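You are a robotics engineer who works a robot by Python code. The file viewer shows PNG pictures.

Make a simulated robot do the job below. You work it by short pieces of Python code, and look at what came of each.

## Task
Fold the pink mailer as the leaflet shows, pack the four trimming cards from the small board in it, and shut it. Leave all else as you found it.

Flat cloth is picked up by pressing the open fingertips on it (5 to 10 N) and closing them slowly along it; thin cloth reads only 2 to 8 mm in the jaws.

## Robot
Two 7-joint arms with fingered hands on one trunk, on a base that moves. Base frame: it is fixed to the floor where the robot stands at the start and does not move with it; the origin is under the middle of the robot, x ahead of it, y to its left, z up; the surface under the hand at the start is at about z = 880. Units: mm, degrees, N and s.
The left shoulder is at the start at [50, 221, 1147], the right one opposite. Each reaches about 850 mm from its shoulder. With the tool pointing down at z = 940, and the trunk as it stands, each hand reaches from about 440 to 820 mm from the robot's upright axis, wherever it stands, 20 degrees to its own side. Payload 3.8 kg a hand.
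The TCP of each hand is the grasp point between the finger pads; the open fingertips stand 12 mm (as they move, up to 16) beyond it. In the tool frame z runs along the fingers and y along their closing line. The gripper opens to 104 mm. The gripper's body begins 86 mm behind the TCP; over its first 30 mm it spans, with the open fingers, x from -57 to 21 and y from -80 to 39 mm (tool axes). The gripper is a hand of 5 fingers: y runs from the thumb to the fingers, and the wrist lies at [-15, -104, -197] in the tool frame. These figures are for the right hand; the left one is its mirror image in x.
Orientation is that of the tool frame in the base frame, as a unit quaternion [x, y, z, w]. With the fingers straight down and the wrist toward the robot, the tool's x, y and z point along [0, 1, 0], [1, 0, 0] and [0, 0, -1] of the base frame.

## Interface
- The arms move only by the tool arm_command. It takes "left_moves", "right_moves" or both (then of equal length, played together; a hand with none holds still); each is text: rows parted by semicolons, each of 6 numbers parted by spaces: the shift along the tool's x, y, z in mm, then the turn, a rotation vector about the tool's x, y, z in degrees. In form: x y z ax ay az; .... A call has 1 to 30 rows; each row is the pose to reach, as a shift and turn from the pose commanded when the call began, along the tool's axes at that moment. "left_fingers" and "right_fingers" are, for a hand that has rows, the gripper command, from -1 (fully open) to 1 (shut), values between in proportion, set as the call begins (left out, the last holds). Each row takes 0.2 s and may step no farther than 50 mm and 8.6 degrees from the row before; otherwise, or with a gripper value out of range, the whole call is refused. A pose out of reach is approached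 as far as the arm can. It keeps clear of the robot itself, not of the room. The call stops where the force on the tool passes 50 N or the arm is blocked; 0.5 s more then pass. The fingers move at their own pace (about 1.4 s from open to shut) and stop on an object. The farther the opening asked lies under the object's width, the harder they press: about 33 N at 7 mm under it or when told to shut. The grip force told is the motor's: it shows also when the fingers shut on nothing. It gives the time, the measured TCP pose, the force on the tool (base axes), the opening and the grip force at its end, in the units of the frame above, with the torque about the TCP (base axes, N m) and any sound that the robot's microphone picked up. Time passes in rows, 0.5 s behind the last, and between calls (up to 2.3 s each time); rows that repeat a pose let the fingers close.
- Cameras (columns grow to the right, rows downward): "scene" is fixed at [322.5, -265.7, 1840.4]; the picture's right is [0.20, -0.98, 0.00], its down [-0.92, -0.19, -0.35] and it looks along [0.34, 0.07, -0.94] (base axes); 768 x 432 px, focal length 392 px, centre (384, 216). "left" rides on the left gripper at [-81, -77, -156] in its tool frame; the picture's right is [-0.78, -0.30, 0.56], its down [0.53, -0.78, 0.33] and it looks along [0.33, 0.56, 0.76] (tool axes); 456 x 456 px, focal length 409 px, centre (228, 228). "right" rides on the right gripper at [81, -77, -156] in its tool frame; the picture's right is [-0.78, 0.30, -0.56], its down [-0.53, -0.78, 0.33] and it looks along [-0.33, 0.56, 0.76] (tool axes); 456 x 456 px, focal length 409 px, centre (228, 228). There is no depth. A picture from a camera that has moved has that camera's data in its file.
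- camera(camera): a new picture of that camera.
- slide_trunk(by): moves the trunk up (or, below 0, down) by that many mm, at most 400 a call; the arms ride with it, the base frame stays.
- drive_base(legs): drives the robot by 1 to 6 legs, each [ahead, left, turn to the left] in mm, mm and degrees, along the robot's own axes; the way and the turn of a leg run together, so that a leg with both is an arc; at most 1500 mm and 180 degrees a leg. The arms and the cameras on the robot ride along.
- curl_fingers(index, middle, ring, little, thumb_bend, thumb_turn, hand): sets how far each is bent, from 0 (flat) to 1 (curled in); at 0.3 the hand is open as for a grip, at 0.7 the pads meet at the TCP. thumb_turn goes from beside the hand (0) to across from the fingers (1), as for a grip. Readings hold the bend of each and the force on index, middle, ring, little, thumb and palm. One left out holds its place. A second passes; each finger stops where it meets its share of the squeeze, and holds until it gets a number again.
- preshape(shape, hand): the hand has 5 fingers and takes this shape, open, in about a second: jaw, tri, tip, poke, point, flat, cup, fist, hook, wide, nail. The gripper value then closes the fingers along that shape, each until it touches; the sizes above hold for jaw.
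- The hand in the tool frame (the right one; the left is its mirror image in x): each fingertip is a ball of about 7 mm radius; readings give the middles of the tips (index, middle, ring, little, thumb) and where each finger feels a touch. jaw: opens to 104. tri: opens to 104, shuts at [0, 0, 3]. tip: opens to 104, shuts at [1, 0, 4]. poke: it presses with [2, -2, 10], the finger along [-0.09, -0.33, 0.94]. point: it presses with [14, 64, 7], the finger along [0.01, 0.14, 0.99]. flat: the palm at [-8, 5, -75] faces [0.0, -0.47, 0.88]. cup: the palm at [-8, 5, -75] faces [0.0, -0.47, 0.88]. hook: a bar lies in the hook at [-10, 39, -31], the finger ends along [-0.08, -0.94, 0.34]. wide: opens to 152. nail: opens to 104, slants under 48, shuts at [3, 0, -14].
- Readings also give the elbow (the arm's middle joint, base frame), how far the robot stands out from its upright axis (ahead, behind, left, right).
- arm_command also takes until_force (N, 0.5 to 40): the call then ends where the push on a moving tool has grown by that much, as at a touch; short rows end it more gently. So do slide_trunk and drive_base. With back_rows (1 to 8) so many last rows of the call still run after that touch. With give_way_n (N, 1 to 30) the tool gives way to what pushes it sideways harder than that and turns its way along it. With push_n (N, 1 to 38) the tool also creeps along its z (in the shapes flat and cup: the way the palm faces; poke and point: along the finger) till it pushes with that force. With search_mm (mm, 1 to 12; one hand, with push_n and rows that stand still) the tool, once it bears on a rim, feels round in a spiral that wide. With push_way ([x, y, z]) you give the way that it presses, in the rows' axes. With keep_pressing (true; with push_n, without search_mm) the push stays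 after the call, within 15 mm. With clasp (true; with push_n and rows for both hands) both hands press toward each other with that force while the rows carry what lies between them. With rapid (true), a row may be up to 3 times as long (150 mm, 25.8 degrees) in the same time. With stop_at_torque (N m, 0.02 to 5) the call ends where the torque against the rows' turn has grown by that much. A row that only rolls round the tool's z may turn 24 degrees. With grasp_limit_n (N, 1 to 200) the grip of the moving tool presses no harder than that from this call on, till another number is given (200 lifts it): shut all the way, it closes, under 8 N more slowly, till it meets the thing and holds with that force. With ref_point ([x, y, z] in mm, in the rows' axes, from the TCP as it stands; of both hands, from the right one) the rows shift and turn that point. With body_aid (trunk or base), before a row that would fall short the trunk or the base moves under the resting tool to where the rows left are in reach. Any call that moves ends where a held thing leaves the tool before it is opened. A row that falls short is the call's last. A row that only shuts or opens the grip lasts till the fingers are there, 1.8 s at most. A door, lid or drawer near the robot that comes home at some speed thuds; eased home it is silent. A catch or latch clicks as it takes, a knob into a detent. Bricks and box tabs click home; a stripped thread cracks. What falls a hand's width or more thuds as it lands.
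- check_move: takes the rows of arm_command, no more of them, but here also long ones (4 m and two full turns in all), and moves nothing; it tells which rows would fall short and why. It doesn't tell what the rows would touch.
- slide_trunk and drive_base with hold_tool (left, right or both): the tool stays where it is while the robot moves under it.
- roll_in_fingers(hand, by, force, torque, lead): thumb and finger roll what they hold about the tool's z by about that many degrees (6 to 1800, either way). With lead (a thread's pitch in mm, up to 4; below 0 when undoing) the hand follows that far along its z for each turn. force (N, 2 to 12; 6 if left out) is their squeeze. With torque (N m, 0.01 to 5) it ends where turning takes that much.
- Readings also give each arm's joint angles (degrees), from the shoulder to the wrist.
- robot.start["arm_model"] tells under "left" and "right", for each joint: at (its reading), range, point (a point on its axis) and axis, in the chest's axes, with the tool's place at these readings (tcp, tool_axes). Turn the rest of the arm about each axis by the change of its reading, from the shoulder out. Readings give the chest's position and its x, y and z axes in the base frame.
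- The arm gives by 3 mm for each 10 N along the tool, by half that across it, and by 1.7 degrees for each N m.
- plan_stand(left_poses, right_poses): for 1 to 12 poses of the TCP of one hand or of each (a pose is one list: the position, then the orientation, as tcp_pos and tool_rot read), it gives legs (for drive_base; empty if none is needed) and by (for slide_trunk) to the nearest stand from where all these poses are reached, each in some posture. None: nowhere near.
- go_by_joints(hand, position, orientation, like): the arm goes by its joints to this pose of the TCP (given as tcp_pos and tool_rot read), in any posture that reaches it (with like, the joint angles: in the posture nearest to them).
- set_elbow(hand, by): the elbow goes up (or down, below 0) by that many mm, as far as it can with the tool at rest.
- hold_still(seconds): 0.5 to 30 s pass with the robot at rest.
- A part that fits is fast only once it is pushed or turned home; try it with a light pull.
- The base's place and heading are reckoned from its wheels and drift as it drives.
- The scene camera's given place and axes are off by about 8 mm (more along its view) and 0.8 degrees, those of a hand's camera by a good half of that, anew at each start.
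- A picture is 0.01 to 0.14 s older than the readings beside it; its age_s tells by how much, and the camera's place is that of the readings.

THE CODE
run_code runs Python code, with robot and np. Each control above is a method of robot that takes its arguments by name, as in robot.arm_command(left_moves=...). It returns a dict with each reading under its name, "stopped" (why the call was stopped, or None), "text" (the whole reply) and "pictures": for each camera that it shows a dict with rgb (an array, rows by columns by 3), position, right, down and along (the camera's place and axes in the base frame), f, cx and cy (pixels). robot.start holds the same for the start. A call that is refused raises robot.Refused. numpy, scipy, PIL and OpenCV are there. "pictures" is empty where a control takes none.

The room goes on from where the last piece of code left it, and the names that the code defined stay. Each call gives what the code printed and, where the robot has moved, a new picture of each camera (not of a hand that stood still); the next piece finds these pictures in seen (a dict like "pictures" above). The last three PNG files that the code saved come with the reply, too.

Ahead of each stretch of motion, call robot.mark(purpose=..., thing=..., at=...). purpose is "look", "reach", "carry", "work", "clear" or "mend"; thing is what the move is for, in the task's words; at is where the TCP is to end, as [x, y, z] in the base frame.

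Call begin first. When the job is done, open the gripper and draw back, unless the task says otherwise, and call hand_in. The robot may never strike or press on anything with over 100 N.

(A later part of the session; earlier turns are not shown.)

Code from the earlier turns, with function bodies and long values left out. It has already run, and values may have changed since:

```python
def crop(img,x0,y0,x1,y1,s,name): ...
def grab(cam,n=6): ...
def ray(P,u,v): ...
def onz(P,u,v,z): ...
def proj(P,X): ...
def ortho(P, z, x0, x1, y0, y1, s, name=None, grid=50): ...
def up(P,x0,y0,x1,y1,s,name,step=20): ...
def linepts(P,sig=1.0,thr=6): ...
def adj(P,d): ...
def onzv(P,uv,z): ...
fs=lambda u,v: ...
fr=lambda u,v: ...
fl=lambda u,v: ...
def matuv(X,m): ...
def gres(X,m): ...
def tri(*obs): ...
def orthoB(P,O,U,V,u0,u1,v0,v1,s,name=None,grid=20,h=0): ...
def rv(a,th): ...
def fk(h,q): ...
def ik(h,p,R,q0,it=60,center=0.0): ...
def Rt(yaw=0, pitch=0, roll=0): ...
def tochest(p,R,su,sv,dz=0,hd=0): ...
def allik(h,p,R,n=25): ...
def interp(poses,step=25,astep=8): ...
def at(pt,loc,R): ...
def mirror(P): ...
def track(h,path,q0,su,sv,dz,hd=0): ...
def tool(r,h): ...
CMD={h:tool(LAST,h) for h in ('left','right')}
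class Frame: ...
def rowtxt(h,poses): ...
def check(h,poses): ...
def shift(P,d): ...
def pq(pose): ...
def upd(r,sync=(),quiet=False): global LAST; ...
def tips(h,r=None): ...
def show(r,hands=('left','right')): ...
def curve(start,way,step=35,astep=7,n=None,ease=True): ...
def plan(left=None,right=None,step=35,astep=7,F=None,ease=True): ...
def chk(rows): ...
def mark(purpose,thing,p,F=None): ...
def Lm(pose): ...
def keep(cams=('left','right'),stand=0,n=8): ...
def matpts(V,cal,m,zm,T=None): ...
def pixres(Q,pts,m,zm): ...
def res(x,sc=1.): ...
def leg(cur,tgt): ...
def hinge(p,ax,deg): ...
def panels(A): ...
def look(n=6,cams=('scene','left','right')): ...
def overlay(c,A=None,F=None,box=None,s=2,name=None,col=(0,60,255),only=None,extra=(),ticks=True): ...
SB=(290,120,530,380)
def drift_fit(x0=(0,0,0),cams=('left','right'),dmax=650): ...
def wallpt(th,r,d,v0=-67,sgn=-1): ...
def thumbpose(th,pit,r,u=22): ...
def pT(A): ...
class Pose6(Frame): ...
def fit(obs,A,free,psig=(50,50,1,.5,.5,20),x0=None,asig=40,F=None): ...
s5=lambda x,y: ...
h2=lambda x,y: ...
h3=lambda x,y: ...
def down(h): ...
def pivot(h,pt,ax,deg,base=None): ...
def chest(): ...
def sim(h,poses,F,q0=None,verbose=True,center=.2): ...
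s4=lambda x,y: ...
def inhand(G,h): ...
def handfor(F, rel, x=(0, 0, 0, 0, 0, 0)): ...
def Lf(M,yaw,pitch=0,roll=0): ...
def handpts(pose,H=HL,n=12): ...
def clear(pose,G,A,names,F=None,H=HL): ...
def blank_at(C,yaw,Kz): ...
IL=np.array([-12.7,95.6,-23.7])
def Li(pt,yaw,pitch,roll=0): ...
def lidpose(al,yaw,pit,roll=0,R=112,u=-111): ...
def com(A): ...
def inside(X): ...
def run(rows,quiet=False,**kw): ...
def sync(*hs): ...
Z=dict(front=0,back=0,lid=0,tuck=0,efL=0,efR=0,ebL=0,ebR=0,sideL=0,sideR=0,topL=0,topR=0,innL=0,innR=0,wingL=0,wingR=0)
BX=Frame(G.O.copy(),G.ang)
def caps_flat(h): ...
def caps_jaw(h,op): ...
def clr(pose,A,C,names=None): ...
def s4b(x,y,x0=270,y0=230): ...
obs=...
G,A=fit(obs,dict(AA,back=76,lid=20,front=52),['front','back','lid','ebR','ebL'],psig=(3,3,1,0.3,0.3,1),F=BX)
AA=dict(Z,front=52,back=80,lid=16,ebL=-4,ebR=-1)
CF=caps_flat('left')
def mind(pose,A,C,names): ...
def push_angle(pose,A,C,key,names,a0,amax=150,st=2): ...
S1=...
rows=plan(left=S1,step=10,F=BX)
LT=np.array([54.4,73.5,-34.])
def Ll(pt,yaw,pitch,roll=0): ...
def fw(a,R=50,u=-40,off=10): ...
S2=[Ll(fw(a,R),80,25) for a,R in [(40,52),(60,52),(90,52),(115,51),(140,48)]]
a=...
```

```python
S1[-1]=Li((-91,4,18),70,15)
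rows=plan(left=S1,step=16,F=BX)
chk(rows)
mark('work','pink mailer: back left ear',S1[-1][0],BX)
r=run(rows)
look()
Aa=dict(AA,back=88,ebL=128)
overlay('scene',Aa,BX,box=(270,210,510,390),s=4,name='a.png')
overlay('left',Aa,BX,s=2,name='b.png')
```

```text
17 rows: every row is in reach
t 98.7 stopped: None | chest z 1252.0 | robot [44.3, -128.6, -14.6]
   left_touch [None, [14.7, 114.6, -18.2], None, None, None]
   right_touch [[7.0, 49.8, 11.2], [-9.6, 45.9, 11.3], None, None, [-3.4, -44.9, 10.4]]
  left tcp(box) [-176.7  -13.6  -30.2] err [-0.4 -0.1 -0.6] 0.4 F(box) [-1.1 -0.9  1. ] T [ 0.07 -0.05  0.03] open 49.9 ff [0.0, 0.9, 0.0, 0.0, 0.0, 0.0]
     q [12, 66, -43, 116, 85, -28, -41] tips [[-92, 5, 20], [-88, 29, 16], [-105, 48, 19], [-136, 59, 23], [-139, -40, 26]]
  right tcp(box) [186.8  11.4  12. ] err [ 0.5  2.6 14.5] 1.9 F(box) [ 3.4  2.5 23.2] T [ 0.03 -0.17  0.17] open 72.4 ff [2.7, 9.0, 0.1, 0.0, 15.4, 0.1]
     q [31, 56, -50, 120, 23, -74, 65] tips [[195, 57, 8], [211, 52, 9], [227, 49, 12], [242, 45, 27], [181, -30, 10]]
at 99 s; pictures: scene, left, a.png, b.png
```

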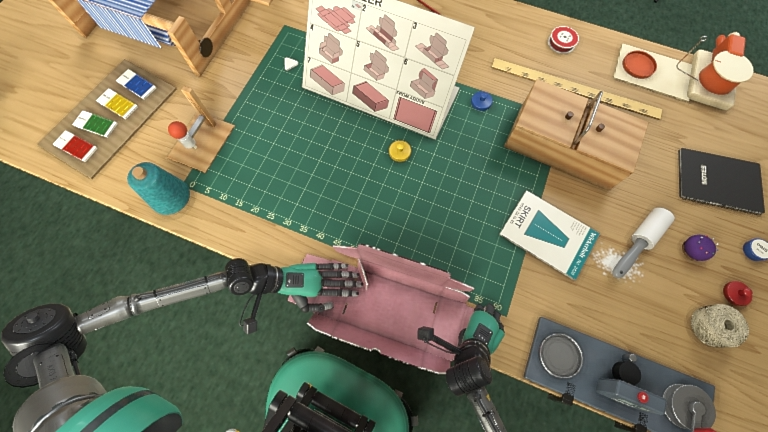

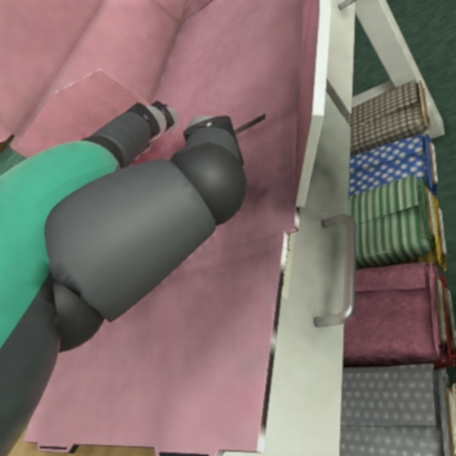

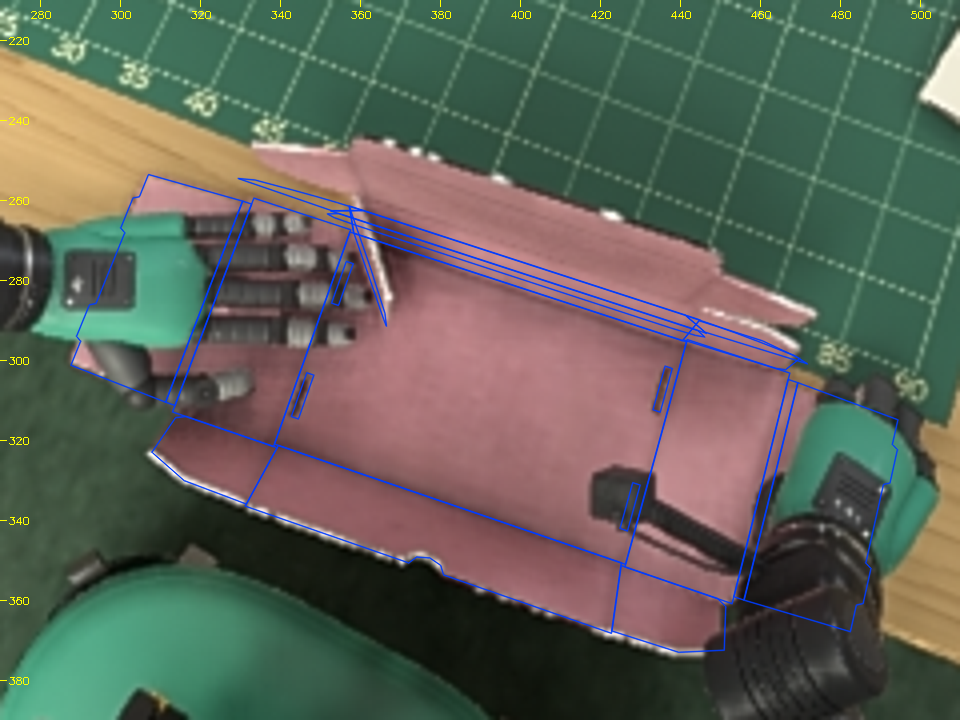

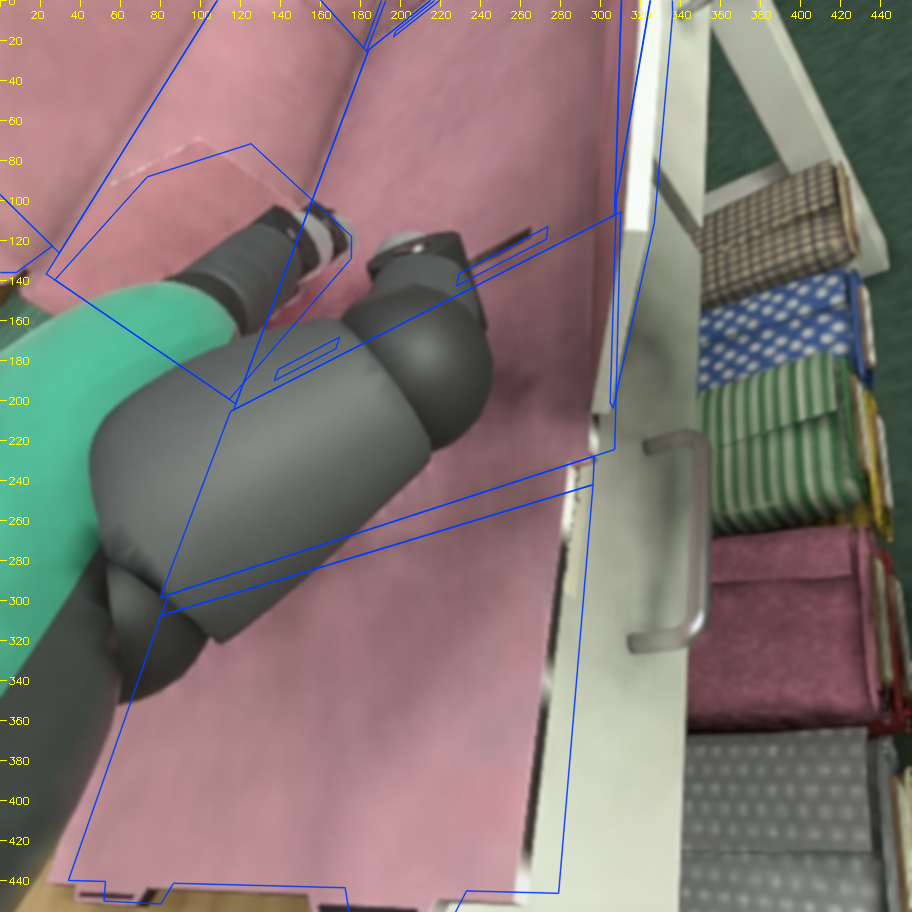

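```python
W=[Li((-128,-4,24),70,15),Li((-140,-25,62),72,18),Li((-115,-110,85),76,22),Ll((-62,-128,66),80,25),Ll((-44,-126,36),80,25)]+[Ll(fw(a,R),80,25) for a,R in [(52,52),(70,53),(90,52),(115,50),(132,48),(146,46)]]
rows=plan(left=W,step=22,F=BX)
af=52
for p in rows['left']:
    p=BX.invp(p); Ab=dict(AA,ebL=70)
    lt=(p[0]+p[1]@LT)
    if lt[2]<60 and lt[0]>-60: af=push_angle(p,Ab,CF,'front',['front','efL'],af)
    print(lt.round(),af,clr(p,dict(Ab,front=af),CF))
chk(rows)
```

```text
[-147.   57.   23.] 52 {'i': '8 ebL@0.2', 'm': '-7 ebL@0.4', 'r': '-7 ebL@0.0', 'l': '16 sideL@0.0', 't': '16 efL@0.8'}
[-168.   53.   26.] 52 {'i': '7 ebL@0.0', 'm': '-5 ebL@0.1', 'r': '8 ebL@0.0', 'l': '19 sideL@0.0', 't': '22 sideL@0.0'}
[-180.   45.   41.] 52 {'i': '18 ebL@0.0', 'm': '-5 ebL@0.0', 'r': '16 ebL@0.0', 'l': '34 innL@0.0', 't': '32 efL@0.1'}
[-184.   34.   62.] 52 {'i': '34 ebL@0.0', 'm': '9 ebL@0.0', 'r': '16 ebL@0.0', 'l': '50 ebL@0.0', 't': '38 efL@0.0'}
[-180.   14.   73.] 52 {'i': '53 efL@0.4', 'm': '31 ebL@0.0', 'r': '24 ebL@0.0', 'l': '47 ebL@0.0', 't': '37 efL@0.0'}
[-174.   -6.   79.] 52 {'i': '42 efL@0.2', 'm': '53 ebL@0.0', 'r': '40 ebL@0.0', 'l': '49 ebL@0.0', 't': '39 efL@0.0'}
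[-166.  -27.   84.] 52 {'i': '32 efL@0.0', 'm': '47 efL@0.2', 'r': '59 ebL@0.0', 'l': '58 ebL@0.0', 't': '46 efL@0.0'}
[-157.  -47.   86.] 52 {'i': '30 front@0.0', 'm': '36 front@0.0', 'r': '48 efL@0.2', 'l': '60 efL@0.2', 't': '54 efL@0.0'}
[-145.  -66.   86.] 52 {'i': '34 front@0.0', 'm': '29 front@0.0', 'r': '38 efL@0.1', 'l': '47 efL@0.1', 't': '65 efL@0.0'}
[-131.  -83.   85.] 52 {'i': '44 front@0.0', 'm': '30 front@0.0', 'r': '30 front@0.0', 'l': '36 efL@0.1', 't': '76 efL@0.0'}
[-115.  -98.   83.] 52 {'i': '55 front@0.0', 'm': '36 front@0.0', 'r': '29 front@0.0', 'l': '28 front@0.0', 't': '89 efL@0.0'}
[ -98. -112.   79.] 52 {'i': '65 front@0.0', 'm': '44 front@0.0', 'r': '32 front@0.0', 'l': '23 front@0.0', 't': '98 front@0.0'}
[ -80. -123.   74.] 52 {'i': '74 front@0.0', 'm': '51 front@0.0', 'r': '36 front@0.0', 'l': '23 front@0.0', 't': '107 front@0.0'}
[ -62. -128.   66.] 52 {'i': '77 front@0.0', 'm': '53 front@0.0', 'r': '35 front@0.0', 'l': '20 front@0.0', 't': '110 front@0.0'}
[ -51. -127.   47.] 52 {'i': '74 front@0.0', 'm': '49 front@0.0', 'r': '29 front@0.0', 'l': '12 front@0.0', 't': '108 front@0.0'}
[ -41. -119.   35.] 52 {'i': '67 front@0.0', 'm': '43 front@0.0', 'r': '23 front@0.0', 'l': '9 front@0.0', 't': '101 front@0.0'}
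[ -40. -100.   41.] 62 {'i': '57 front@0.0', 'm': '34 front@0.0', 'r': '14 front@0.0', 'l': '0 front@0.0', 't': '91 front@0.0'}
[-40. -82.  51.] 84 {'i': '61 front@0.0', 'm': '36 front@0.0', 'r': '16 front@0.0', 'l': '-0 front@0.0', 't': '96 front@0.0'}
[-40. -61.  51.] 108 {'i': '59 front@0.0', 'm': '35 front@0.0', 'r': '17 front@0.0', 'l': '-0 front@0.0', 't': '90 front@0.0'}
[-40. -42.  42.] 134 {'i': '45 front@0.0', 'm': '28 front@0.0', 'r': '15 front@0.0', 'l': '1 front@0.0', 't': '71 front@0.0'}
[-40. -34.  34.] 146 {'i': '35 front@0.0', 'm': '21 front@0.0', 'r': '11 front@0.0', 'l': '0 front@0.0', 't': '61 front@0.0'}
21 rows: every row is in reach
at 99 s; pictures: scene
```

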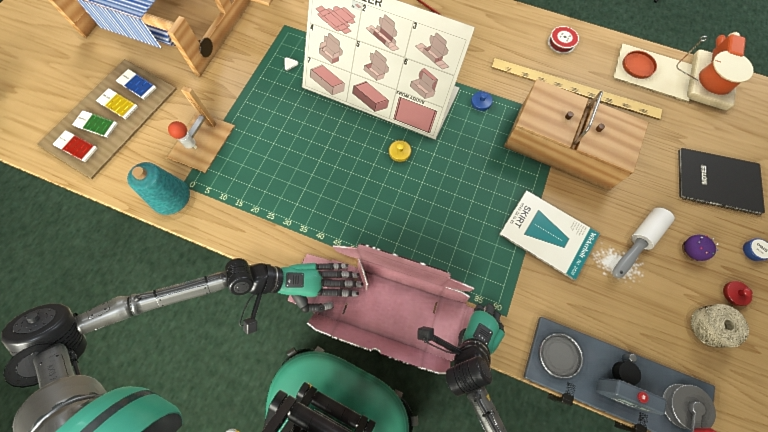

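```python
W=[Li((-136,-6,24),70,15),Li((-146,-25,60),72,18),Li((-118,-110,85),76,22),Ll((-64,-130,64),80,25),Ll((-46,-126,28),80,25)]+[Ll(fw(a,R),80,25) for a,R in [(54,50),(70,52),(90,52),(115,50),(132,48),(147,46)]]
rows=plan(left=W,step=20,F=BX)
mark('work','pink mailer: front wall',W[-1][0],BX)
r=run(rows)
look()
Aa=dict(AA,front=138,ebL=70)
overlay('scene',Aa,BX,box=(270,210,510,390),s=4,name='a.png')
overlay('left',Aa,BX,s=2,name='b.png')
overlay('right',Aa,BX,s=2,name='c.png')
```

```text
t 104.1 stopped: None | chest z 1254.0 | robot [44.3, -128.6, -14.6]
   left_touch [None, None, None, [55.9, 75.8, -34.1], None]
   right_touch [[4.4, 49.7, 11.1], [-10.3, 47.1, 10.9], None, None, [2.0, -51.0, 11.2]]
  left tcp(box) [-82.1 -96.3 -27.6] err [-0.1  0.2  0.8] 0.8 F(box) [ 0.1 -2.4  3.1] T [ 0.29 -0.13 -0.07] open 50.0 ff [0.1, 0.0, 0.1, 3.4, 0.0, 0.0]
     q [20, 62, -63, 122, 86, -16, -49] tips [[-5, -95, 37], [2, -72, 36], [-11, -51, 37], [-38, -36, 39], [-59, -131, 32]]
  right tcp(box) [184.2  10.4  10.8] err [-2.1  1.5 13.3] 1.3 F(box) [ 3.2  2.6 23. ] T [-0.09 -0.07  0.01] open 79.8 ff [0.8, 10.0, 0.0, 0.0, 12.5, 0.0]
     q [32, 56, -51, 120, 24, -74, 65] tips [[193, 56, 6], [209, 51, 7], [224, 47, 10], [240, 44, 25], [173, -33, 7]]
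at 104 s; pictures: scene, right, left, a.png, b.png, c.png
```

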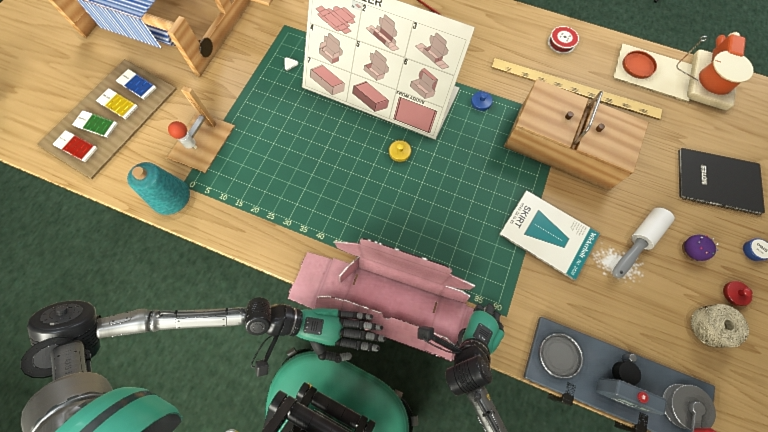

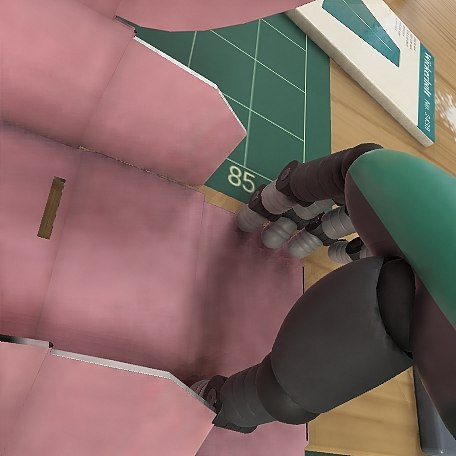

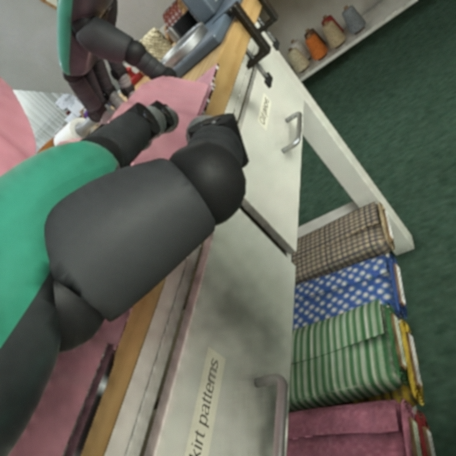

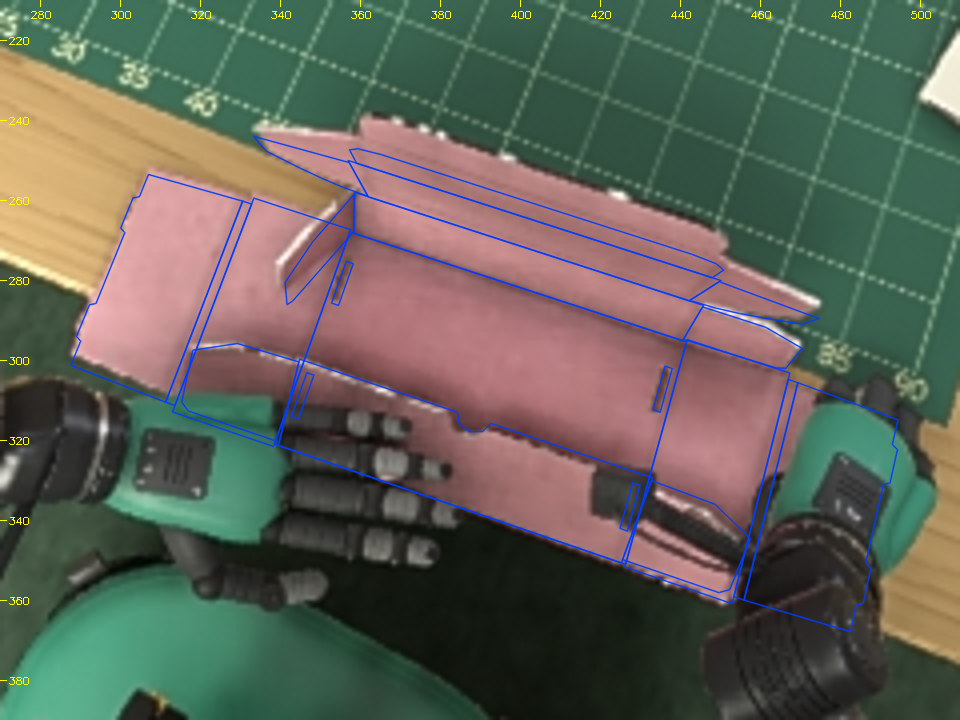

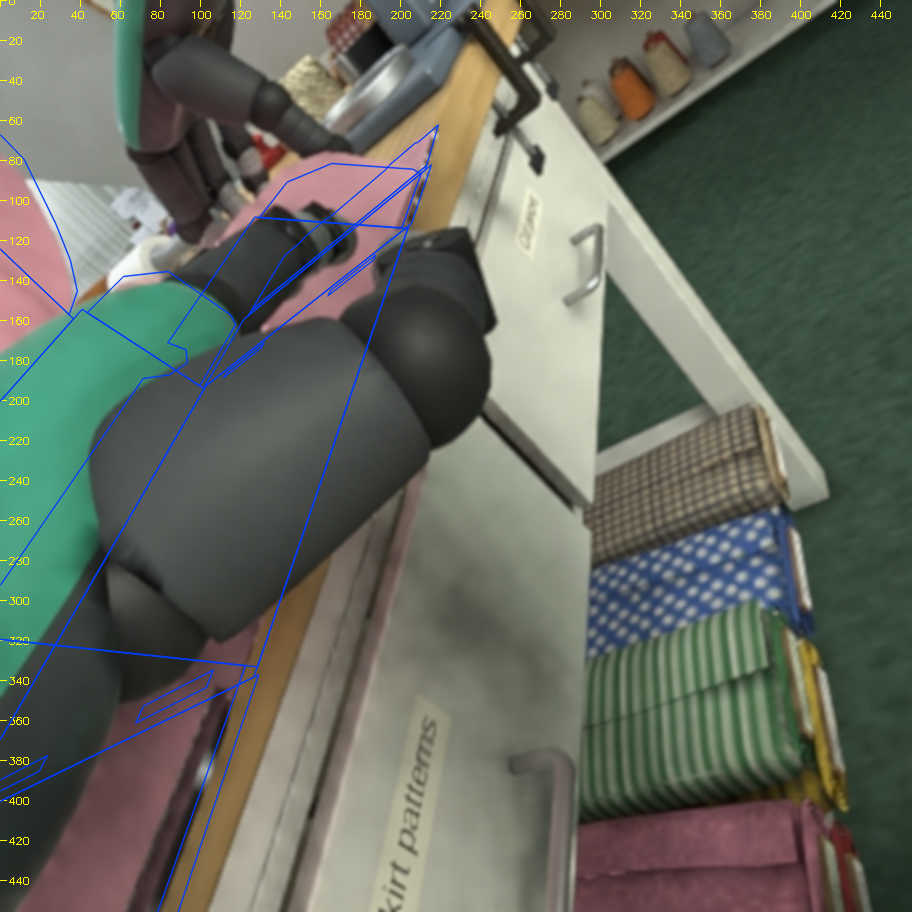

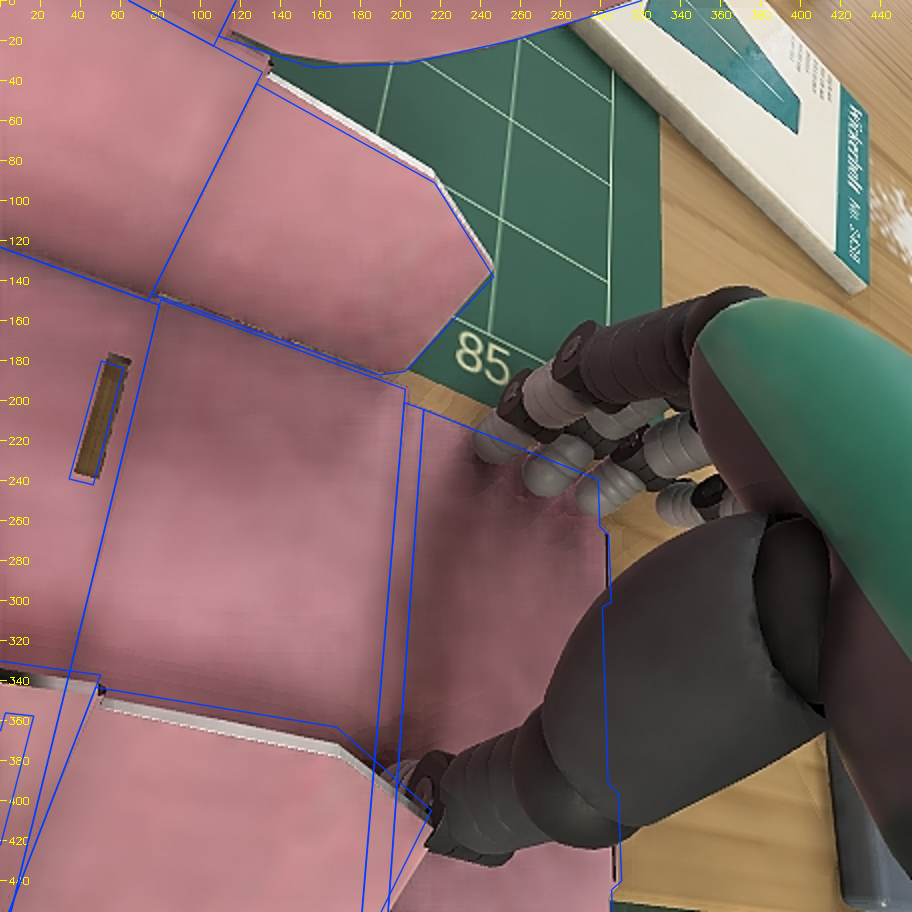

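```python
AA=dict(AA,back=77,lid=16,front=77,ebL=60,efL=0)
REL=[Ll(fw(a,R),80,25) for a,R in [(120,49),(95,51),(74,50)]]
S3=[Ll((-75,-104,34),79,23),Li((-118,-146,22),74,17),Li((-137,-134,18),70,15),Li((-138,-100,18),70,15),Li((-136,-72,18),70,15),Li((-126,-50,18),70,15),Li((-108,-38,18),70,15),Li((-88,-35,18),70,15)]
rows=plan(left=REL+S3,step=12,F=BX); a=0;b=60
for p in rows['left'][5:]:
    p=BX.invp(p); Ab=dict(AA,front=77 if a<2 else 90)
    it=(p[0]+p[1]@IL)
    if it[0]<-80: a=push_angle(p,dict(Ab,ebL=b),CF,'efL',['efL'],a); b=push_angle(p,dict(Ab,efL=a),CF,'ebL',['ebL'],b)
    print(it.round(),a,b,clr(p,dict(Ab,efL=a,ebL=b),CF))
sim('left',S3,BX)
```

```text
[  -5. -153.   45.] 0 60 {'i': '64 front@0.0', 'm': '39 front@0.0', 'r': '20 front@0.0', 'l': '3 front@0.0', 't': '98 front@0.0'}
[ -13. -159.   40.] 0 60 {'i': '71 front@0.0', 'm': '46 front@0.0', 'r': '27 front@0.0', 'l': '11 front@0.0', 't': '105 front@0.0'}
[ -23. -163.   37.] 0 60 {'i': '75 front@0.0', 'm': '50 front@0.0', 'r': '31 front@0.0', 'l': '15 front@0.0', 't': '109 front@0.0'}
[ -34. -165.   34.] 0 60 {'i': '78 front@0.0', 'm': '53 front@0.0', 'r': '34 front@0.0', 'l': '18 front@0.0', 't': '112 front@0.0'}
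[ -45. -165.   32.] 0 60 {'i': '79 front@0.0', 'm': '54 front@0.0', 'r': '35 front@0.0', 'l': '19 front@0.0', 't': '113 front@0.0'}
[ -56. -164.   31.] 0 60 {'i': '78 front@0.0', 'm': '54 front@0.0', 'r': '34 front@0.0', 'l': '19 front@0.0', 't': '113 efL@0.0'}
[ -67. -163.   29.] 0 60 {'i': '77 front@0.0', 'm': '52 front@0.0', 'r': '33 front@0.0', 'l': '17 front@0.0', 't': '112 efL@0.0'}
[ -77. -160.   28.] 0 60 {'i': '74 front@0.0', 'm': '50 front@0.0', 'r': '31 front@0.0', 'l': '15 efL@0.0', 't': '110 efL@0.0'}
[ -88. -157.   27.] 0 60 {'i': '72 front@0.0', 'm': '47 front@0.0', 'r': '28 front@0.0', 'l': '13 efL@0.0', 't': '107 efL@0.0'}
[ -99. -153.   25.] 0 60 {'i': '68 front@0.0', 'm': '44 front@0.0', 'r': '25 efL@0.0', 'l': '10 efL@0.0', 't': '105 efL@0.0'}
[-110. -149.   23.] 0 60 {'i': '65 efL@0.0', 'm': '40 front@0.0', 'r': '21 efL@0.0', 'l': '7 efL@0.0', 't': '102 efL@0.0'}
[-121. -145.   21.] 0 60 {'i': '61 efL@0.0', 'm': '36 efL@0.0', 'r': '18 efL@0.0', 'l': '4 efL@0.0', 't': '99 efL@0.0'}
[-132. -139.   19.] 0 60 {'i': '56 efL@0.0', 'm': '31 efL@0.0', 'r': '13 efL@0.0', 'l': '4 efL@0.0', 't': '96 efL@0.0'}
[-137. -129.   18.] 0 60 {'i': '46 efL@0.0', 'm': '21 efL@0.0', 'r': '3 efL@0.0', 'l': '8 efL@0.0', 't': '88 efL@0.0'}
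[-138. -117.   18.] 10 60 {'i': '39 efL@0.0', 'm': '15 efL@0.0', 'r': '-0 efL@0.0', 'l': '9 efL@0.0', 't': '87 efL@0.0'}
[-138. -105.   18.] 20 60 {'i': '34 sideL@0.0', 'm': '12 efL@0.0', 'r': '1 efL@0.0', 'l': '11 efL@0.0', 't': '78 sideL@0.0'}
[-138.  -93.   18.] 32 60 {'i': '24 sideL@0.0', 'm': '6 efL@0.0', 'r': '-0 efL@0.0', 'l': '15 innL@0.0', 't': '67 sideL@0.0'}
[-137.  -82.   18.] 44 60 {'i': '15 sideL@0.0', 'm': '2 efL@0.0', 'r': '0 efL@0.0', 'l': '15 innL@0.0', 't': '56 sideL@0.0'}
[-136.  -70.   18.] 56 60 {'i': '11 sideL@0.0', 'm': '-0 efL@0.0', 'r': '3 efL@0.0', 'l': '15 innL@0.0', 't': '46 sideL@0.0'}
[-132.  -59.   18.] 70 60 {'i': '11 sideL@0.0', 'm': '0 efL@0.0', 'r': '9 efL@0.0', 'l': '15 topL@0.0', 't': '36 sideL@0.0'}
[-125.  -49.   18.] 82 60 {'i': '7 efL@0.0', 'm': '1 efL@0.0', 'r': '13 sideL@0.0', 'l': '15 sideL@0.0', 't': '28 sideL@0.0'}
[-116.  -42.   18.] 92 60 {'i': '2 efL@0.0', 'm': '-0 efL@0.0', 'r': '9 ebL@0.0', 'l': '15 sideL@0.0', 't': '23 sideL@0.0'}
[-105.  -38.   18.] 110 60 {'i': '0 efL@0.0', 'm': '6 efL@0.0', 'r': '10 ebL@0.1', 'l': '5 ebL@0.0', 't': '21 sideL@0.0'}
[-94. -36.  18.] 128 66 {'i': '0 efL@0.0', 'm': '9 floor@0.0', 'r': '8 ebL@0.2', 'l': '-0 ebL@0.0', 't': '20 sideL@0.0'}
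[-88. -35.  18.] 134 72 {'i': '-0 efL@0.0', 'm': '9 floor@0.0', 'r': '5 ebL@0.2', 'l': '1 ebL@0.0', 't': '20 sideL@0.0'}
  e0 m11 [7, 72, -60, 133, 63, -9, -30] reach 303 elbow [-570. -284.  259.]
  e1 m9 [5, 89, -59, 135, 114, -3, -75] reach 295 elbow [-592. -288.  338.]
  e0 m9 [5, 92, -61, 135, 107, 1, -64] reach 292 elbow [-593. -289.  354.]
  e0 m13 [8, 89, -57, 131, 109, -5, -63] reach 312 elbow [-592. -286.  341.]
  e0 m17 [9, 85, -54, 127, 106, -10, -59] reach 330 elbow [-589. -282.  325.]
  e0 m20 [12, 81, -53, 124, 98, -14, -50] reach 343 elbow [-583. -277.  304.]
  e0 m21 [15, 76, -53, 123, 88, -17, -40] reach 350 elbow [-576. -270.  283.]
  e0 m21 [16, 72, -54, 123, 78, -20, -31] reach 351 elbow [-568. -265.  266.]
at 104 s; pictures: none, as the robot has not moved
```

```python
S3=[Ll((-75,-100,34),80,25),Li((-122,-152,22),79,24),Li((-146,-134,18),77,22),Li((-145,-100,18),74,19),Li((-139,-72,18),71,16),Li((-126,-50,18),70,15),Li((-108,-38,18),70,15),Li((-89,-35,18),70,15)]
rows=plan(left=REL+S3,step=17,F=BX); a=0;b=60
for p in rows['left'][4:]:
    p=BX.invp(p); Ab=dict(AA,front=77 if a<2 else 90)
    it=(p[0]+p[1]@IL)
    if it[0]<-80: a=push_angle(p,dict(Ab,ebL=b),CF,'efL',['efL'],a); b=push_angle(p,dict(Ab,efL=a),CF,'ebL',['ebL'],b)
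    print(it.round(),a,b,clr(p,dict(Ab,efL=a,ebL=b),CF))
if chk(rows):
    mark('work','pink mailer: front left ear',S3[-1][0],BX)
    r=run(rows)
    look()
    Aa=dict(AA,front=80,efL=132,ebL=70)
    overlay('scene',Aa,BX,box=(270,210,510,390),s=4,name='a.png')
    overlay('left',Aa,BX,s=2,name='b.png')
```

```text
[ -14. -157.   40.] 0 60 {'i': '69 front@0.0', 'm': '44 front@0.0', 'r': '25 front@0.0', 'l': '8 front@0.0', 't': '103 front@0.0'}
[ -30. -161.   36.] 0 60 {'i': '73 front@0.0', 'm': '49 front@0.0', 'r': '29 front@0.0', 'l': '13 front@0.0', 't': '107 front@0.0'}
[ -46. -162.   33.] 0 60 {'i': '76 front@0.0', 'm': '51 front@0.0', 'r': '32 front@0.0', 'l': '15 front@0.0', 't': '110 front@0.0'}
[ -63. -162.   30.] 0 60 {'i': '76 front@0.0', 'm': '52 front@0.0', 'r': '32 front@0.0', 'l': '16 front@0.0', 't': '110 efL@0.0'}
[ -79. -161.   27.] 0 60 {'i': '75 front@0.0', 'm': '51 front@0.0', 'r': '31 front@0.0', 'l': '15 efL@0.0', 't': '110 efL@0.0'}
[ -96. -158.   25.] 0 60 {'i': '73 front@0.0', 'm': '49 front@0.0', 'r': '30 front@0.0', 'l': '13 efL@0.0', 't': '108 efL@0.0'}
[-112. -155.   23.] 0 60 {'i': '70 efL@0.0', 'm': '46 front@0.0', 'r': '26 efL@0.0', 'l': '11 efL@0.0', 't': '105 efL@0.0'}
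[-128. -150.   21.] 0 60 {'i': '66 efL@0.0', 'm': '42 efL@0.0', 'r': '22 efL@0.0', 'l': '6 efL@0.0', 't': '102 efL@0.0'}
[-142. -142.   19.] 0 60 {'i': '58 efL@0.0', 'm': '34 efL@0.0', 'r': '15 efL@0.0', 'l': '7 efL@0.0', 't': '98 efL@0.0'}
[-146. -124.   18.] 2 60 {'i': '43 efL@0.0', 'm': '18 efL@0.0', 'r': '-0 efL@0.0', 'l': '11 efL@0.0', 't': '85 efL@0.0'}
[-145. -104.   18.] 20 60 {'i': '33 sideL@0.0', 'm': '13 sideL@0.0', 'r': '1 efL@0.0', 'l': '13 innL@0.0', 't': '75 sideL@0.0'}
[-142.  -84.   18.] 40 60 {'i': '17 sideL@0.0', 'm': '5 efL@0.0', 'r': '1 efL@0.0', 'l': '14 innL@0.0', 't': '58 sideL@0.0'}
[-136.  -66.   18.] 60 60 {'i': '11 sideL@0.0', 'm': '1 efL@0.0', 'r': '5 efL@0.0', 'l': '15 innL@0.0', 't': '42 sideL@0.0'}
[-127.  -51.   18.] 80 60 {'i': '8 efL@0.0', 'm': '1 efL@0.0', 'r': '13 sideL@0.0', 'l': '15 topL@0.0', 't': '29 sideL@0.0'}
[-114.  -40.   18.] 96 60 {'i': '1 efL@0.0', 'm': '1 efL@0.0', 'r': '9 ebL@0.0', 'l': '13 ebL@0.0', 't': '23 sideL@0.0'}
[-97. -36.  18.] 124 64 {'i': '1 efL@0.0', 'm': '9 floor@0.0', 'r': '8 ebL@0.2', 'l': '1 ebL@0.0', 't': '21 sideL@0.0'}
[-89. -35.  18.] 134 70 {'i': '0 efL@0.0', 'm': '9 floor@0.0', 'r': '6 ebL@0.2', 'l': '-0 ebL@0.0', 't': '20 sideL@0.0'}
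21 rows: every row is in reach
t 108.7 stopped: None | chest z 1256.3 | robot [44.3, -128.6, -14.6]
   left_touch [[-15.0, 104.2, -23.0], None, None, None, None]
   right_touch [[4.9, 51.1, 11.2], [-9.9, 46.6, 11.0], None, None, [0.8, -50.9, 10.5]]
  left tcp(box) [-172.8  -52.1  -28.7] err [1.5 0.4 0.9] 0.3 F(box) [-0.2  0.3 -0.4] T [-0.05 -0.04  0.08] open 50.0 ff [0.9, 0.0, 0.1, 0.2, 0.0, 0.1]
     q [6, 70, -42, 123, 79, -24, -35] tips [[-88, -33, 19], [-85, -10, 18], [-103, 9, 19], [-131, 21, 25], [-134, -78, 27]]
  right tcp(box) [184.1  10.5  10.8] err [-2.3  1.6 13.3] 1.4 F(box) [ 2.9  1.4 24.4] T [-0.1  -0.08  0.04] open 79.8 ff [1.2, 10.4, 0.0, 0.0, 12.3, 0.0]
     q [32, 56, -51, 120, 24, -73, 65] tips [[193, 56, 6], [209, 51, 7], [224, 47, 10], [240, 44, 25], [172, -34, 8]]
at 109 s; pictures: scene, left, a.png, b.png
```

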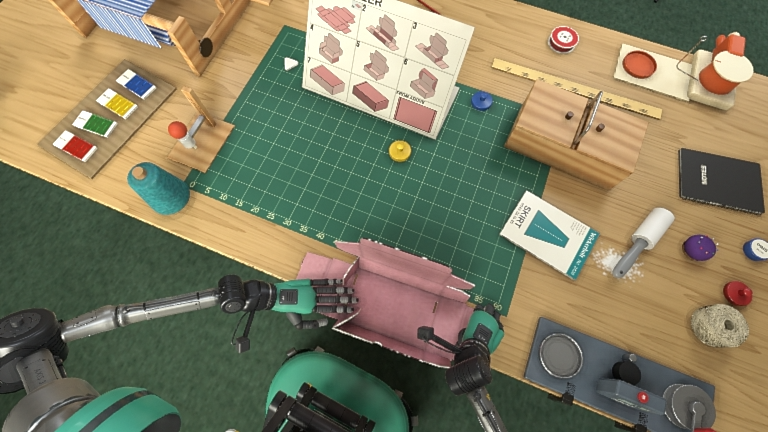

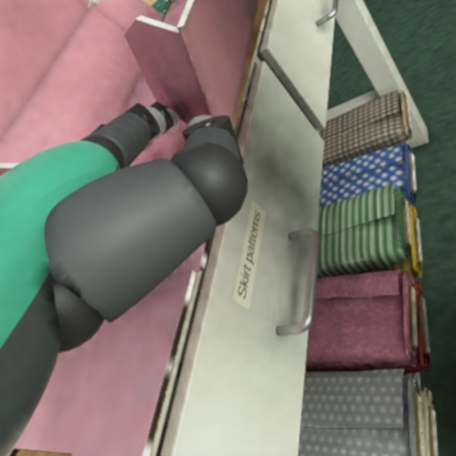

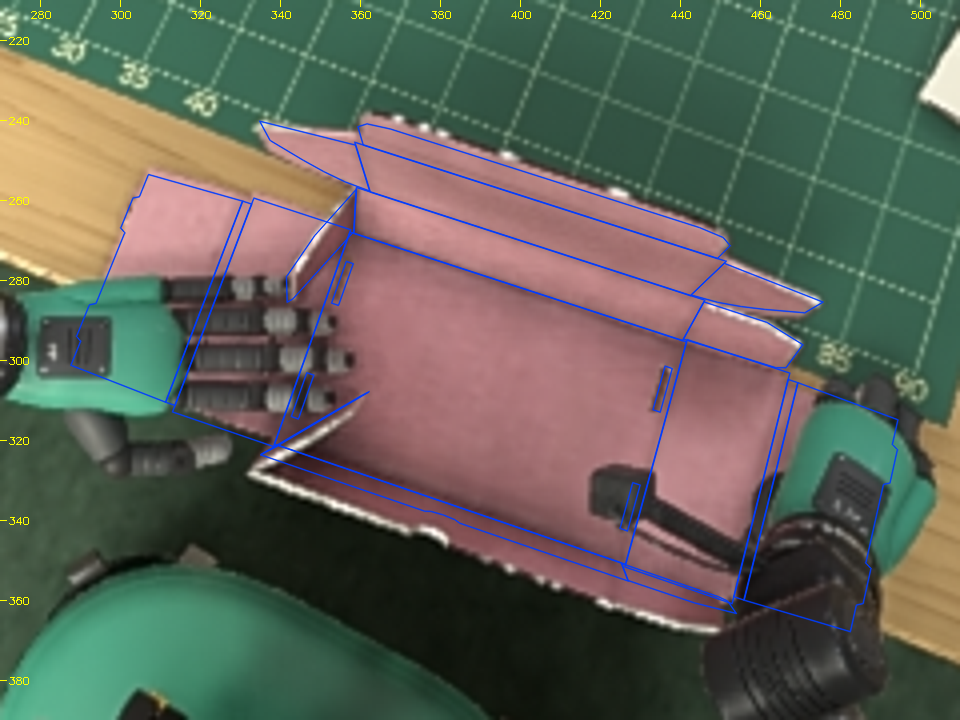

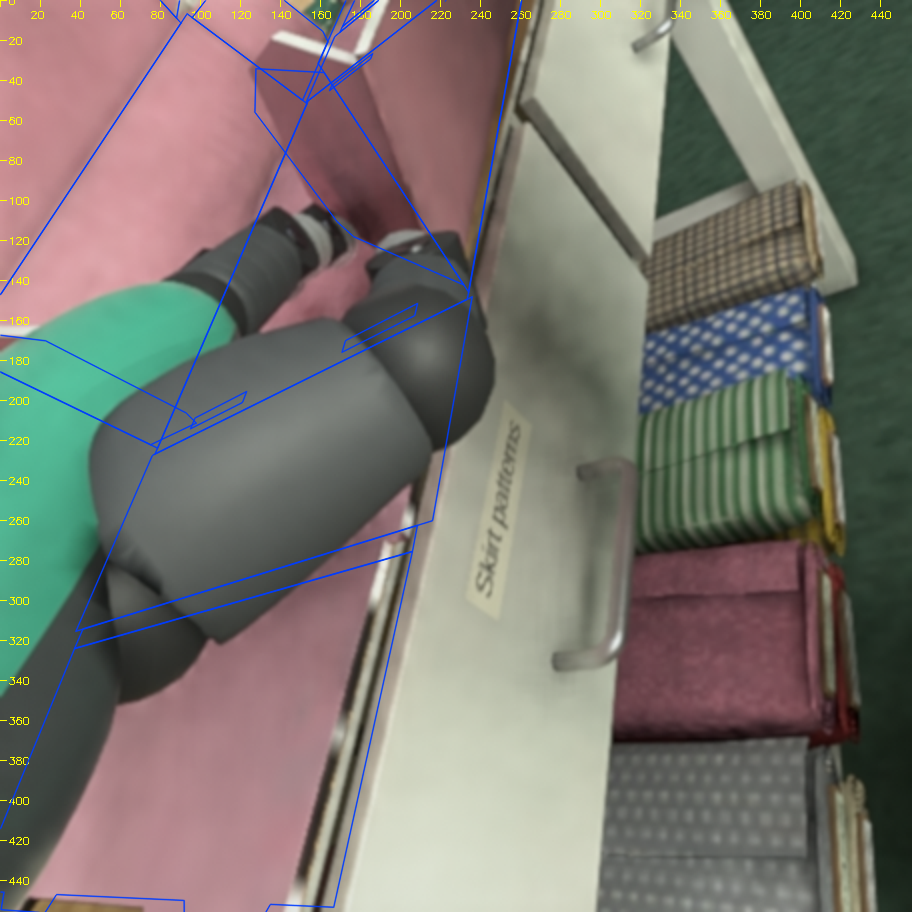

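```python
AA=dict(AA,front=69,back=77,efL=64,ebL=60)
WM=np.array([11,85,-13.])
def Lw(pt,yaw,pitch,loc=WM,roll=0):
    R=Li((0,0,0),yaw,pitch,roll)[1]; return (np.array(pt,float)-R@np.array(loc,float),R)
WL=[Li((-135,-48,20),70,15),Li((-180,-66,28),75,20),Lw((-266,-64,30),85,32)]
print(Rt(5,-1.5))
WR=[(np.array([186,8.8,18.]),Rt(15,-1.5)),(np.array([150,2,24.]),Rt(12,-1.5)),(np.array([45,-3,24.]),Rt(5,-1.5)),(np.array([22,-3,16.]),Rt(4,-1.5))]
rl=plan(left=WL,step=16,F=BX)['left']; rr=plan(right=WR,step=28,F=BX)['right']
press=[BX.w((np.array([22,-3,z]),Rt(4,-1.5))) for z in (9,3,-1.5)]
rr=[CMD['right']]*4+rr+press
print(len(rl),len(rr))
rl=rl+[rl[-1]]*(len(rr)-len(rl))
rows={'left':rl,'right':rr}
for p in rr[3:]:
    p=BX.invp(p); print(p[0].round(),clr(p,AA,caps_jaw('right',72),['front','back','lid','efR','ebR','wingR','tuck']))
print(clr(BX.invp(rr[-3]),dict(AA,front=90,back=90),caps_jaw('right',72),['front','back','lid','efR','ebR','wingR','tuck']))
sim('right',WR,BX); sim('left',WL,BX)
chk(rows)
```

```text
[[-1.   -0.09  0.  ]
 [-0.09  1.   -0.03]
 [ 0.   -0.03 -1.  ]]
11 19
[186.   9.  -2.] {'i': '22 ebR@2.0', 'm': '39 ebR@1.1', 'r': '56 ebR@1.0', 'l': '72 ebR@1.0', 't': '29 efR@0.4', 'p': '58 wingR@0.0'}
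[186.   9.  -1.] {'i': '19 ebR@2.0', 'm': '36 ebR@1.2', 'r': '53 ebR@1.0', 'l': '69 ebR@1.0', 't': '29 efR@0.5', 'p': '57 wingR@0.0'}
[186.   9.   1.] {'i': '13 ebR@1.4', 'm': '30 ebR@1.6', 'r': '47 ebR@1.0', 'l': '62 ebR@1.0', 't': '29 efR@0.4', 'p': '56 wingR@0.0'}
[186.   9.   4.] {'i': '9 ebR@1.0', 'm': '23 ebR@1.6', 'r': '40 ebR@2.0', 'l': '55 ebR@1.0', 't': '31 efR@0.2', 'p': '56 wingR@0.0'}
[186.   9.   7.] {'i': '6 ebR@1.0', 'm': '18 ebR@1.2', 'r': '33 ebR@2.0', 'l': '48 ebR@1.0', 't': '34 efR@0.1', 'p': '55 wingR@0.0'}
[186.   9.  13.] {'i': '7 ebR@1.0', 'm': '13 ebR@1.0', 'r': '26 ebR@1.9', 'l': '41 ebR@1.0', 't': '39 efR@0.0', 'p': '53 wingR@0.0'}
[169.   5.  22.] {'i': '13 ebR@1.0', 'm': '9 ebR@1.0', 'r': '13 ebR@1.0', 'l': '26 ebR@1.0', 't': '30 efR@0.0', 'p': '50 wingR@0.1'}
[142.   1.  24.] {'i': '16 ebR@1.0', 'm': '13 ebR@1.0', 'r': '11 ebR@1.0', 'l': '13 ebR@1.0', 't': '25 efR@0.0', 'p': '48 wingR@0.6'}
[115.  -1.  24.] {'i': '17 back@1.0', 'm': '14 ebR@1.0', 'r': '13 ebR@1.0', 'l': '14 ebR@1.0', 't': '23 efR@0.0', 'p': '47 wingR@1.0'}
[88. -2. 24.] {'i': '18 back@1.0', 'm': '15 back@1.0', 'r': '14 ebR@1.0', 'l': '15 ebR@1.0', 't': '21 front@0.0', 'p': '50 wingR@1.0'}
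[61. -3. 24.] {'i': '18 back@1.0', 'm': '16 back@1.0', 'r': '15 back@1.0', 'l': '17 wingR@2.0', 't': '21 front@0.0', 'p': '52 wingR@1.0'}
[34. -3. 22.] {'i': '18 back@1.0', 'm': '16 back@1.0', 'r': '16 back@1.0', 'l': '18 back@1.0', 't': '19 front@0.0', 'p': '53 lid@1.0'}
[22. -3. 16.] {'i': '16 back@1.0', 'm': '15 back@1.0', 'r': '15 back@1.0', 'l': '17 back@1.0', 't': '17 front@0.0', 'p': '54 lid@1.0'}
[22. -3.  9.] {'i': '15 back@1.0', 'm': '13 back@1.0', 'r': '13 back@1.0', 'l': '15 back@1.0', 't': '15 front@0.0', 'p': '54 lid@1.0'}
[22. -3.  3.] {'i': '13 back@1.0', 'm': '12 back@1.0', 'r': '12 back@1.0', 'l': '14 back@1.0', 't': '13 front@0.0', 'p': '54 lid@1.0'}
[22. -3. -2.] {'i': '12 back@1.0', 'm': '11 back@1.0', 'r': '11 back@1.0', 'l': '13 back@1.0', 't': '13 front@0.1', 'p': '55 lid@1.0'}
{'i': '8 back@2.0', 'm': '7 back@2.0', 'r': '6 back@2.0', 'l': '4 back@2.0', 't': '12 front@1.0', 'p': '29 lid@1.0'}
  e0 m28 [37, 65, -54, 116, 49, -52, 27] reach 381 elbow [ 396. -362.  262.]
  e0 m24 [37, 61, -55, 120, 41, -58, 37] reach 362 elbow [ 388. -351.  248.]
  e0 m22 [40, 43, -62, 122, 24, -76, 54] reach 356 elbow [ 332. -296.  198.]
  e0 m24 [41, 39, -65, 120, 21, -78, 57] reach 364 elbow [ 316. -284.  189.]
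  e0 m20 [-1, 80, -39, 124, 102, -17, -56] reach 347 elbow [-585. -287.  303.]
  e0 m26 [-37, 77, -2, 118, 133, -28, -94] reach 370 elbow [-590. -325.  302.]
  e0 m37 [-29, 45, 15, 99, 119, -76, -100] reach 448 elbow [-528. -396.  186.]
19 rows: every row is in reach
at 109 s; pictures: scene
```

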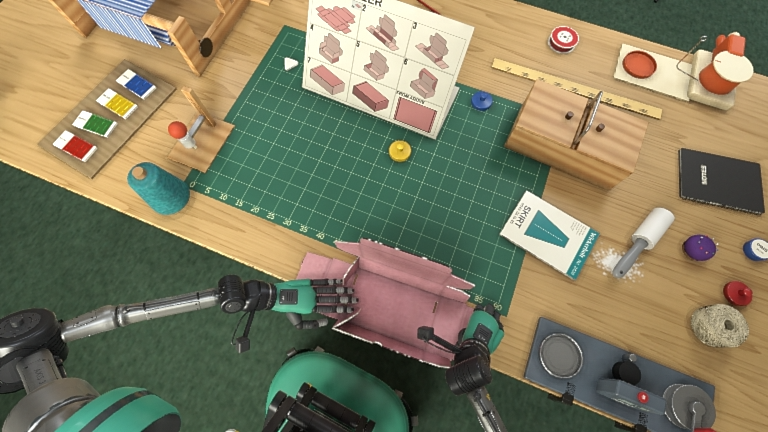

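```python
WR=[(np.array([186,8.8,19.]),Rt(-17.3,-1.5)),(np.array([150,2,24.]),Rt(-14,-1.5)),(np.array([48,-3,24.]),Rt(-5,-1.5)),(np.array([22,-3,16.]),Rt(-3,-1.5))]
rl=plan(left=WL,step=16,F=BX)['left']; rr=plan(right=WR[1:],step=30,F=BX)
c0=BX.invp(CMD['right'])
up_=[BX.w((np.array([186.3,8.8,z]),c0[1])) for z in (7,18)]
rr=curve(up_[-1],[BX.w(w) for w in WR[1:]],step=30)
press=[BX.w((np.array([22,-3,z]),Rt(-3,-1.5))) for z in (9,3,-1.5)]
rr=[CMD['right']]*3+up_+list(rr)+press
print(len(rl),len(rr))
rl=plan(left=WL,step=12,F=BX)['left']
rl=rl+[rl[-1]]*(len(rr)-len(rl))
print(len(rl),len(rr))
rows={'left':rl,'right':rr}
for p,q in zip(rr[2:],rl[2:]):
    p=BX.invp(p); q=BX.invp(q); print(p[0].round(),p[1][:2,1].round(2),min((float(v.split()[0]),k,v) for k,v in clr(p,AA,caps_jaw('right',72),['front','back','lid','efR','ebR','wingR','tuck']).items()),(q[0]+q[1]@IL).round(),min((float(v.split()[0]),k,v) for k,v in clr(q,AA,CF).items()))
sim('right',WR,BX)
chk(rows)
```

```text
11 15
15 15
[186.   9.  -2.] [0.3  0.95] (22.0, 'i', '22 ebR@2.0') [-116.  -43.   19.] (-6.0, 'm', '-6 efL@0.2')
[186.   9.   7.] [0.3  0.95] (22.0, 'i', '22 ebR@1.6') [-127.  -46.   20.] (-5.0, 'm', '-5 efL@0.1')
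[186.   9.  18.] [0.3  0.95] (24.0, 'i', '24 ebR@1.0') [-138.  -49.   20.] (-4.0, 'm', '-4 efL@0.0')
[173.   6.  21.] [0.28 0.96] (14.0, 'i', '14 ebR@1.0') [-150.  -53.   22.] (7.0, 'm', '7 efL@0.0')
[146.   2.  24.] [0.24 0.97] (14.0, 'i', '14 ebR@1.0') [-161.  -59.   24.] (16.0, 'm', '16 sideL@0.0')
[118.  -0.  24.] [0.19 0.98] (15.0, 'i', '15 ebR@1.0') [-174.  -64.   27.] (19.0, 'm', '19 sideL@0.0')
[90. -2. 24.] [0.15 0.99] (16.0, 'i', '16 back@1.0') [-186.  -68.   29.] (22.0, 'i', '22 innL@0.0')
[62. -3. 24.] [0.11 0.99] (17.0, 'i', '17 back@1.0') [-199.  -71.   32.] (25.0, 'm', '25 innL@0.0')
[35. -3. 21.] [0.07 1.  ] (17.0, 'i', '17 back@1.0') [-212.  -75.   34.] (28.0, 'm', '28 innL@0.0')
[22. -3. 16.] [0.05 1.  ] (15.0, 'i', '15 back@1.0') [-226.  -79.   37.] (31.0, 'm', '31 innL@0.0')
[22. -3.  9.] [0.05 1.  ] (14.0, 'i', '14 back@1.0') [-239.  -82.   40.] (34.0, 'm', '34 innL@0.0')
[22. -3.  3.] [0.05 1.  ] (13.0, 'i', '13 back@1.0') [-253.  -86.   43.] (38.0, 'm', '38 innL@0.0')
[22. -3. -2.] [0.05 1.  ] (12.0, 'i', '12 back@1.0') [-261.  -87.   45.] (41.0, 'm', '41 innL@0.0')
  e0 m24 [33, 57, -52, 120, 26, -74, 65] reach 364 elbow [ 376. -347.  229.]
  e0 m22 [35, 54, -55, 122, 25, -77, 65] reach 353 elbow [ 368. -336.  221.]
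  e0 m23 [42, 41, -65, 121, 21, -82, 65] reach 356 elbow [ 326. -287.  197.]
  e0 m25 [43, 38, -68, 119, 19, -82, 65] reach 365 elbow [ 311. -275.  191.]
15 rows: every row is in reach
at 109 s; pictures: scene
```

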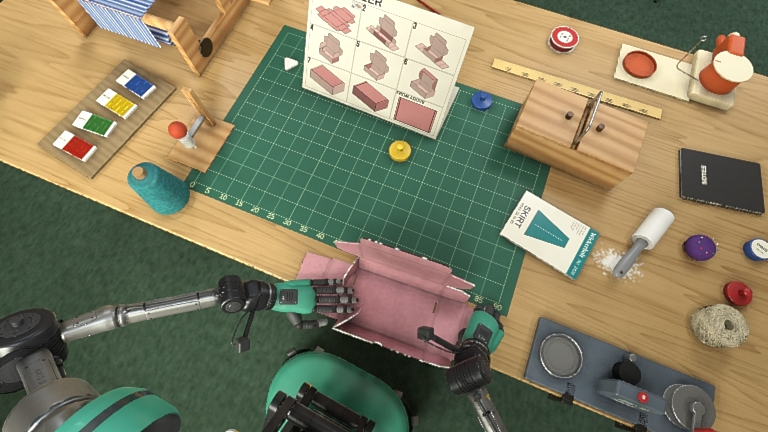

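```python
rows={'left':rl+[rl[-1]],'right':[CMD['right']]+rr}
mark('reach','pink mailer: hold floor down',(22,-3,11),BX)
r=run(rows)
look()
overlay('scene',AA,BX,box=(270,210,510,390),s=4,name='a.png')
overlay('left',AA,BX,s=2,name='b.png')
overlay('right',AA,BX,s=2,name='c.png')
```

```text
t 110.6 stopped: stopped in row 8 (right hand): the held thing left the tool; the commanded pose is now the measured one | chest z 1254.5 | robot [44.3, -128.5, -14.6]
  left tcp(box) [-232.9  -67.1  -29.3] err [0. 0. 0.] 0.0 F(box) [ 0.2 -0.5 -1.1] T [0.03 0.01 0.01] open 50.3 ff [0.0, 0.0, 0.0, 0.0, 0.0, 0.0]
     q [-6, 83, -35, 123, 117, -16, -71] tips [[-148, -51, 20], [-145, -26, 18], [-162, -8, 19], [-191, 5, 24], [-195, -94, 27]]
  right tcp(box) [182.7   7.2  17.1] err [0. 0. 0.] 0.0 F(box) [-0.3 -0.6 -0.5] T [-0.01  0.04  0.  ] open 79.1 ff [0.1, 0.0, 0.0, 0.0, 0.1, 0.0]
     q [32, 57, -51, 121, 25, -75, 65] tips [[191, 53, 12], [207, 49, 12], [223, 44, 16], [238, 41, 31], [169, -39, 15]]
at 111 s; pictures: scene, right, left, a.png, b.png, c.png
```

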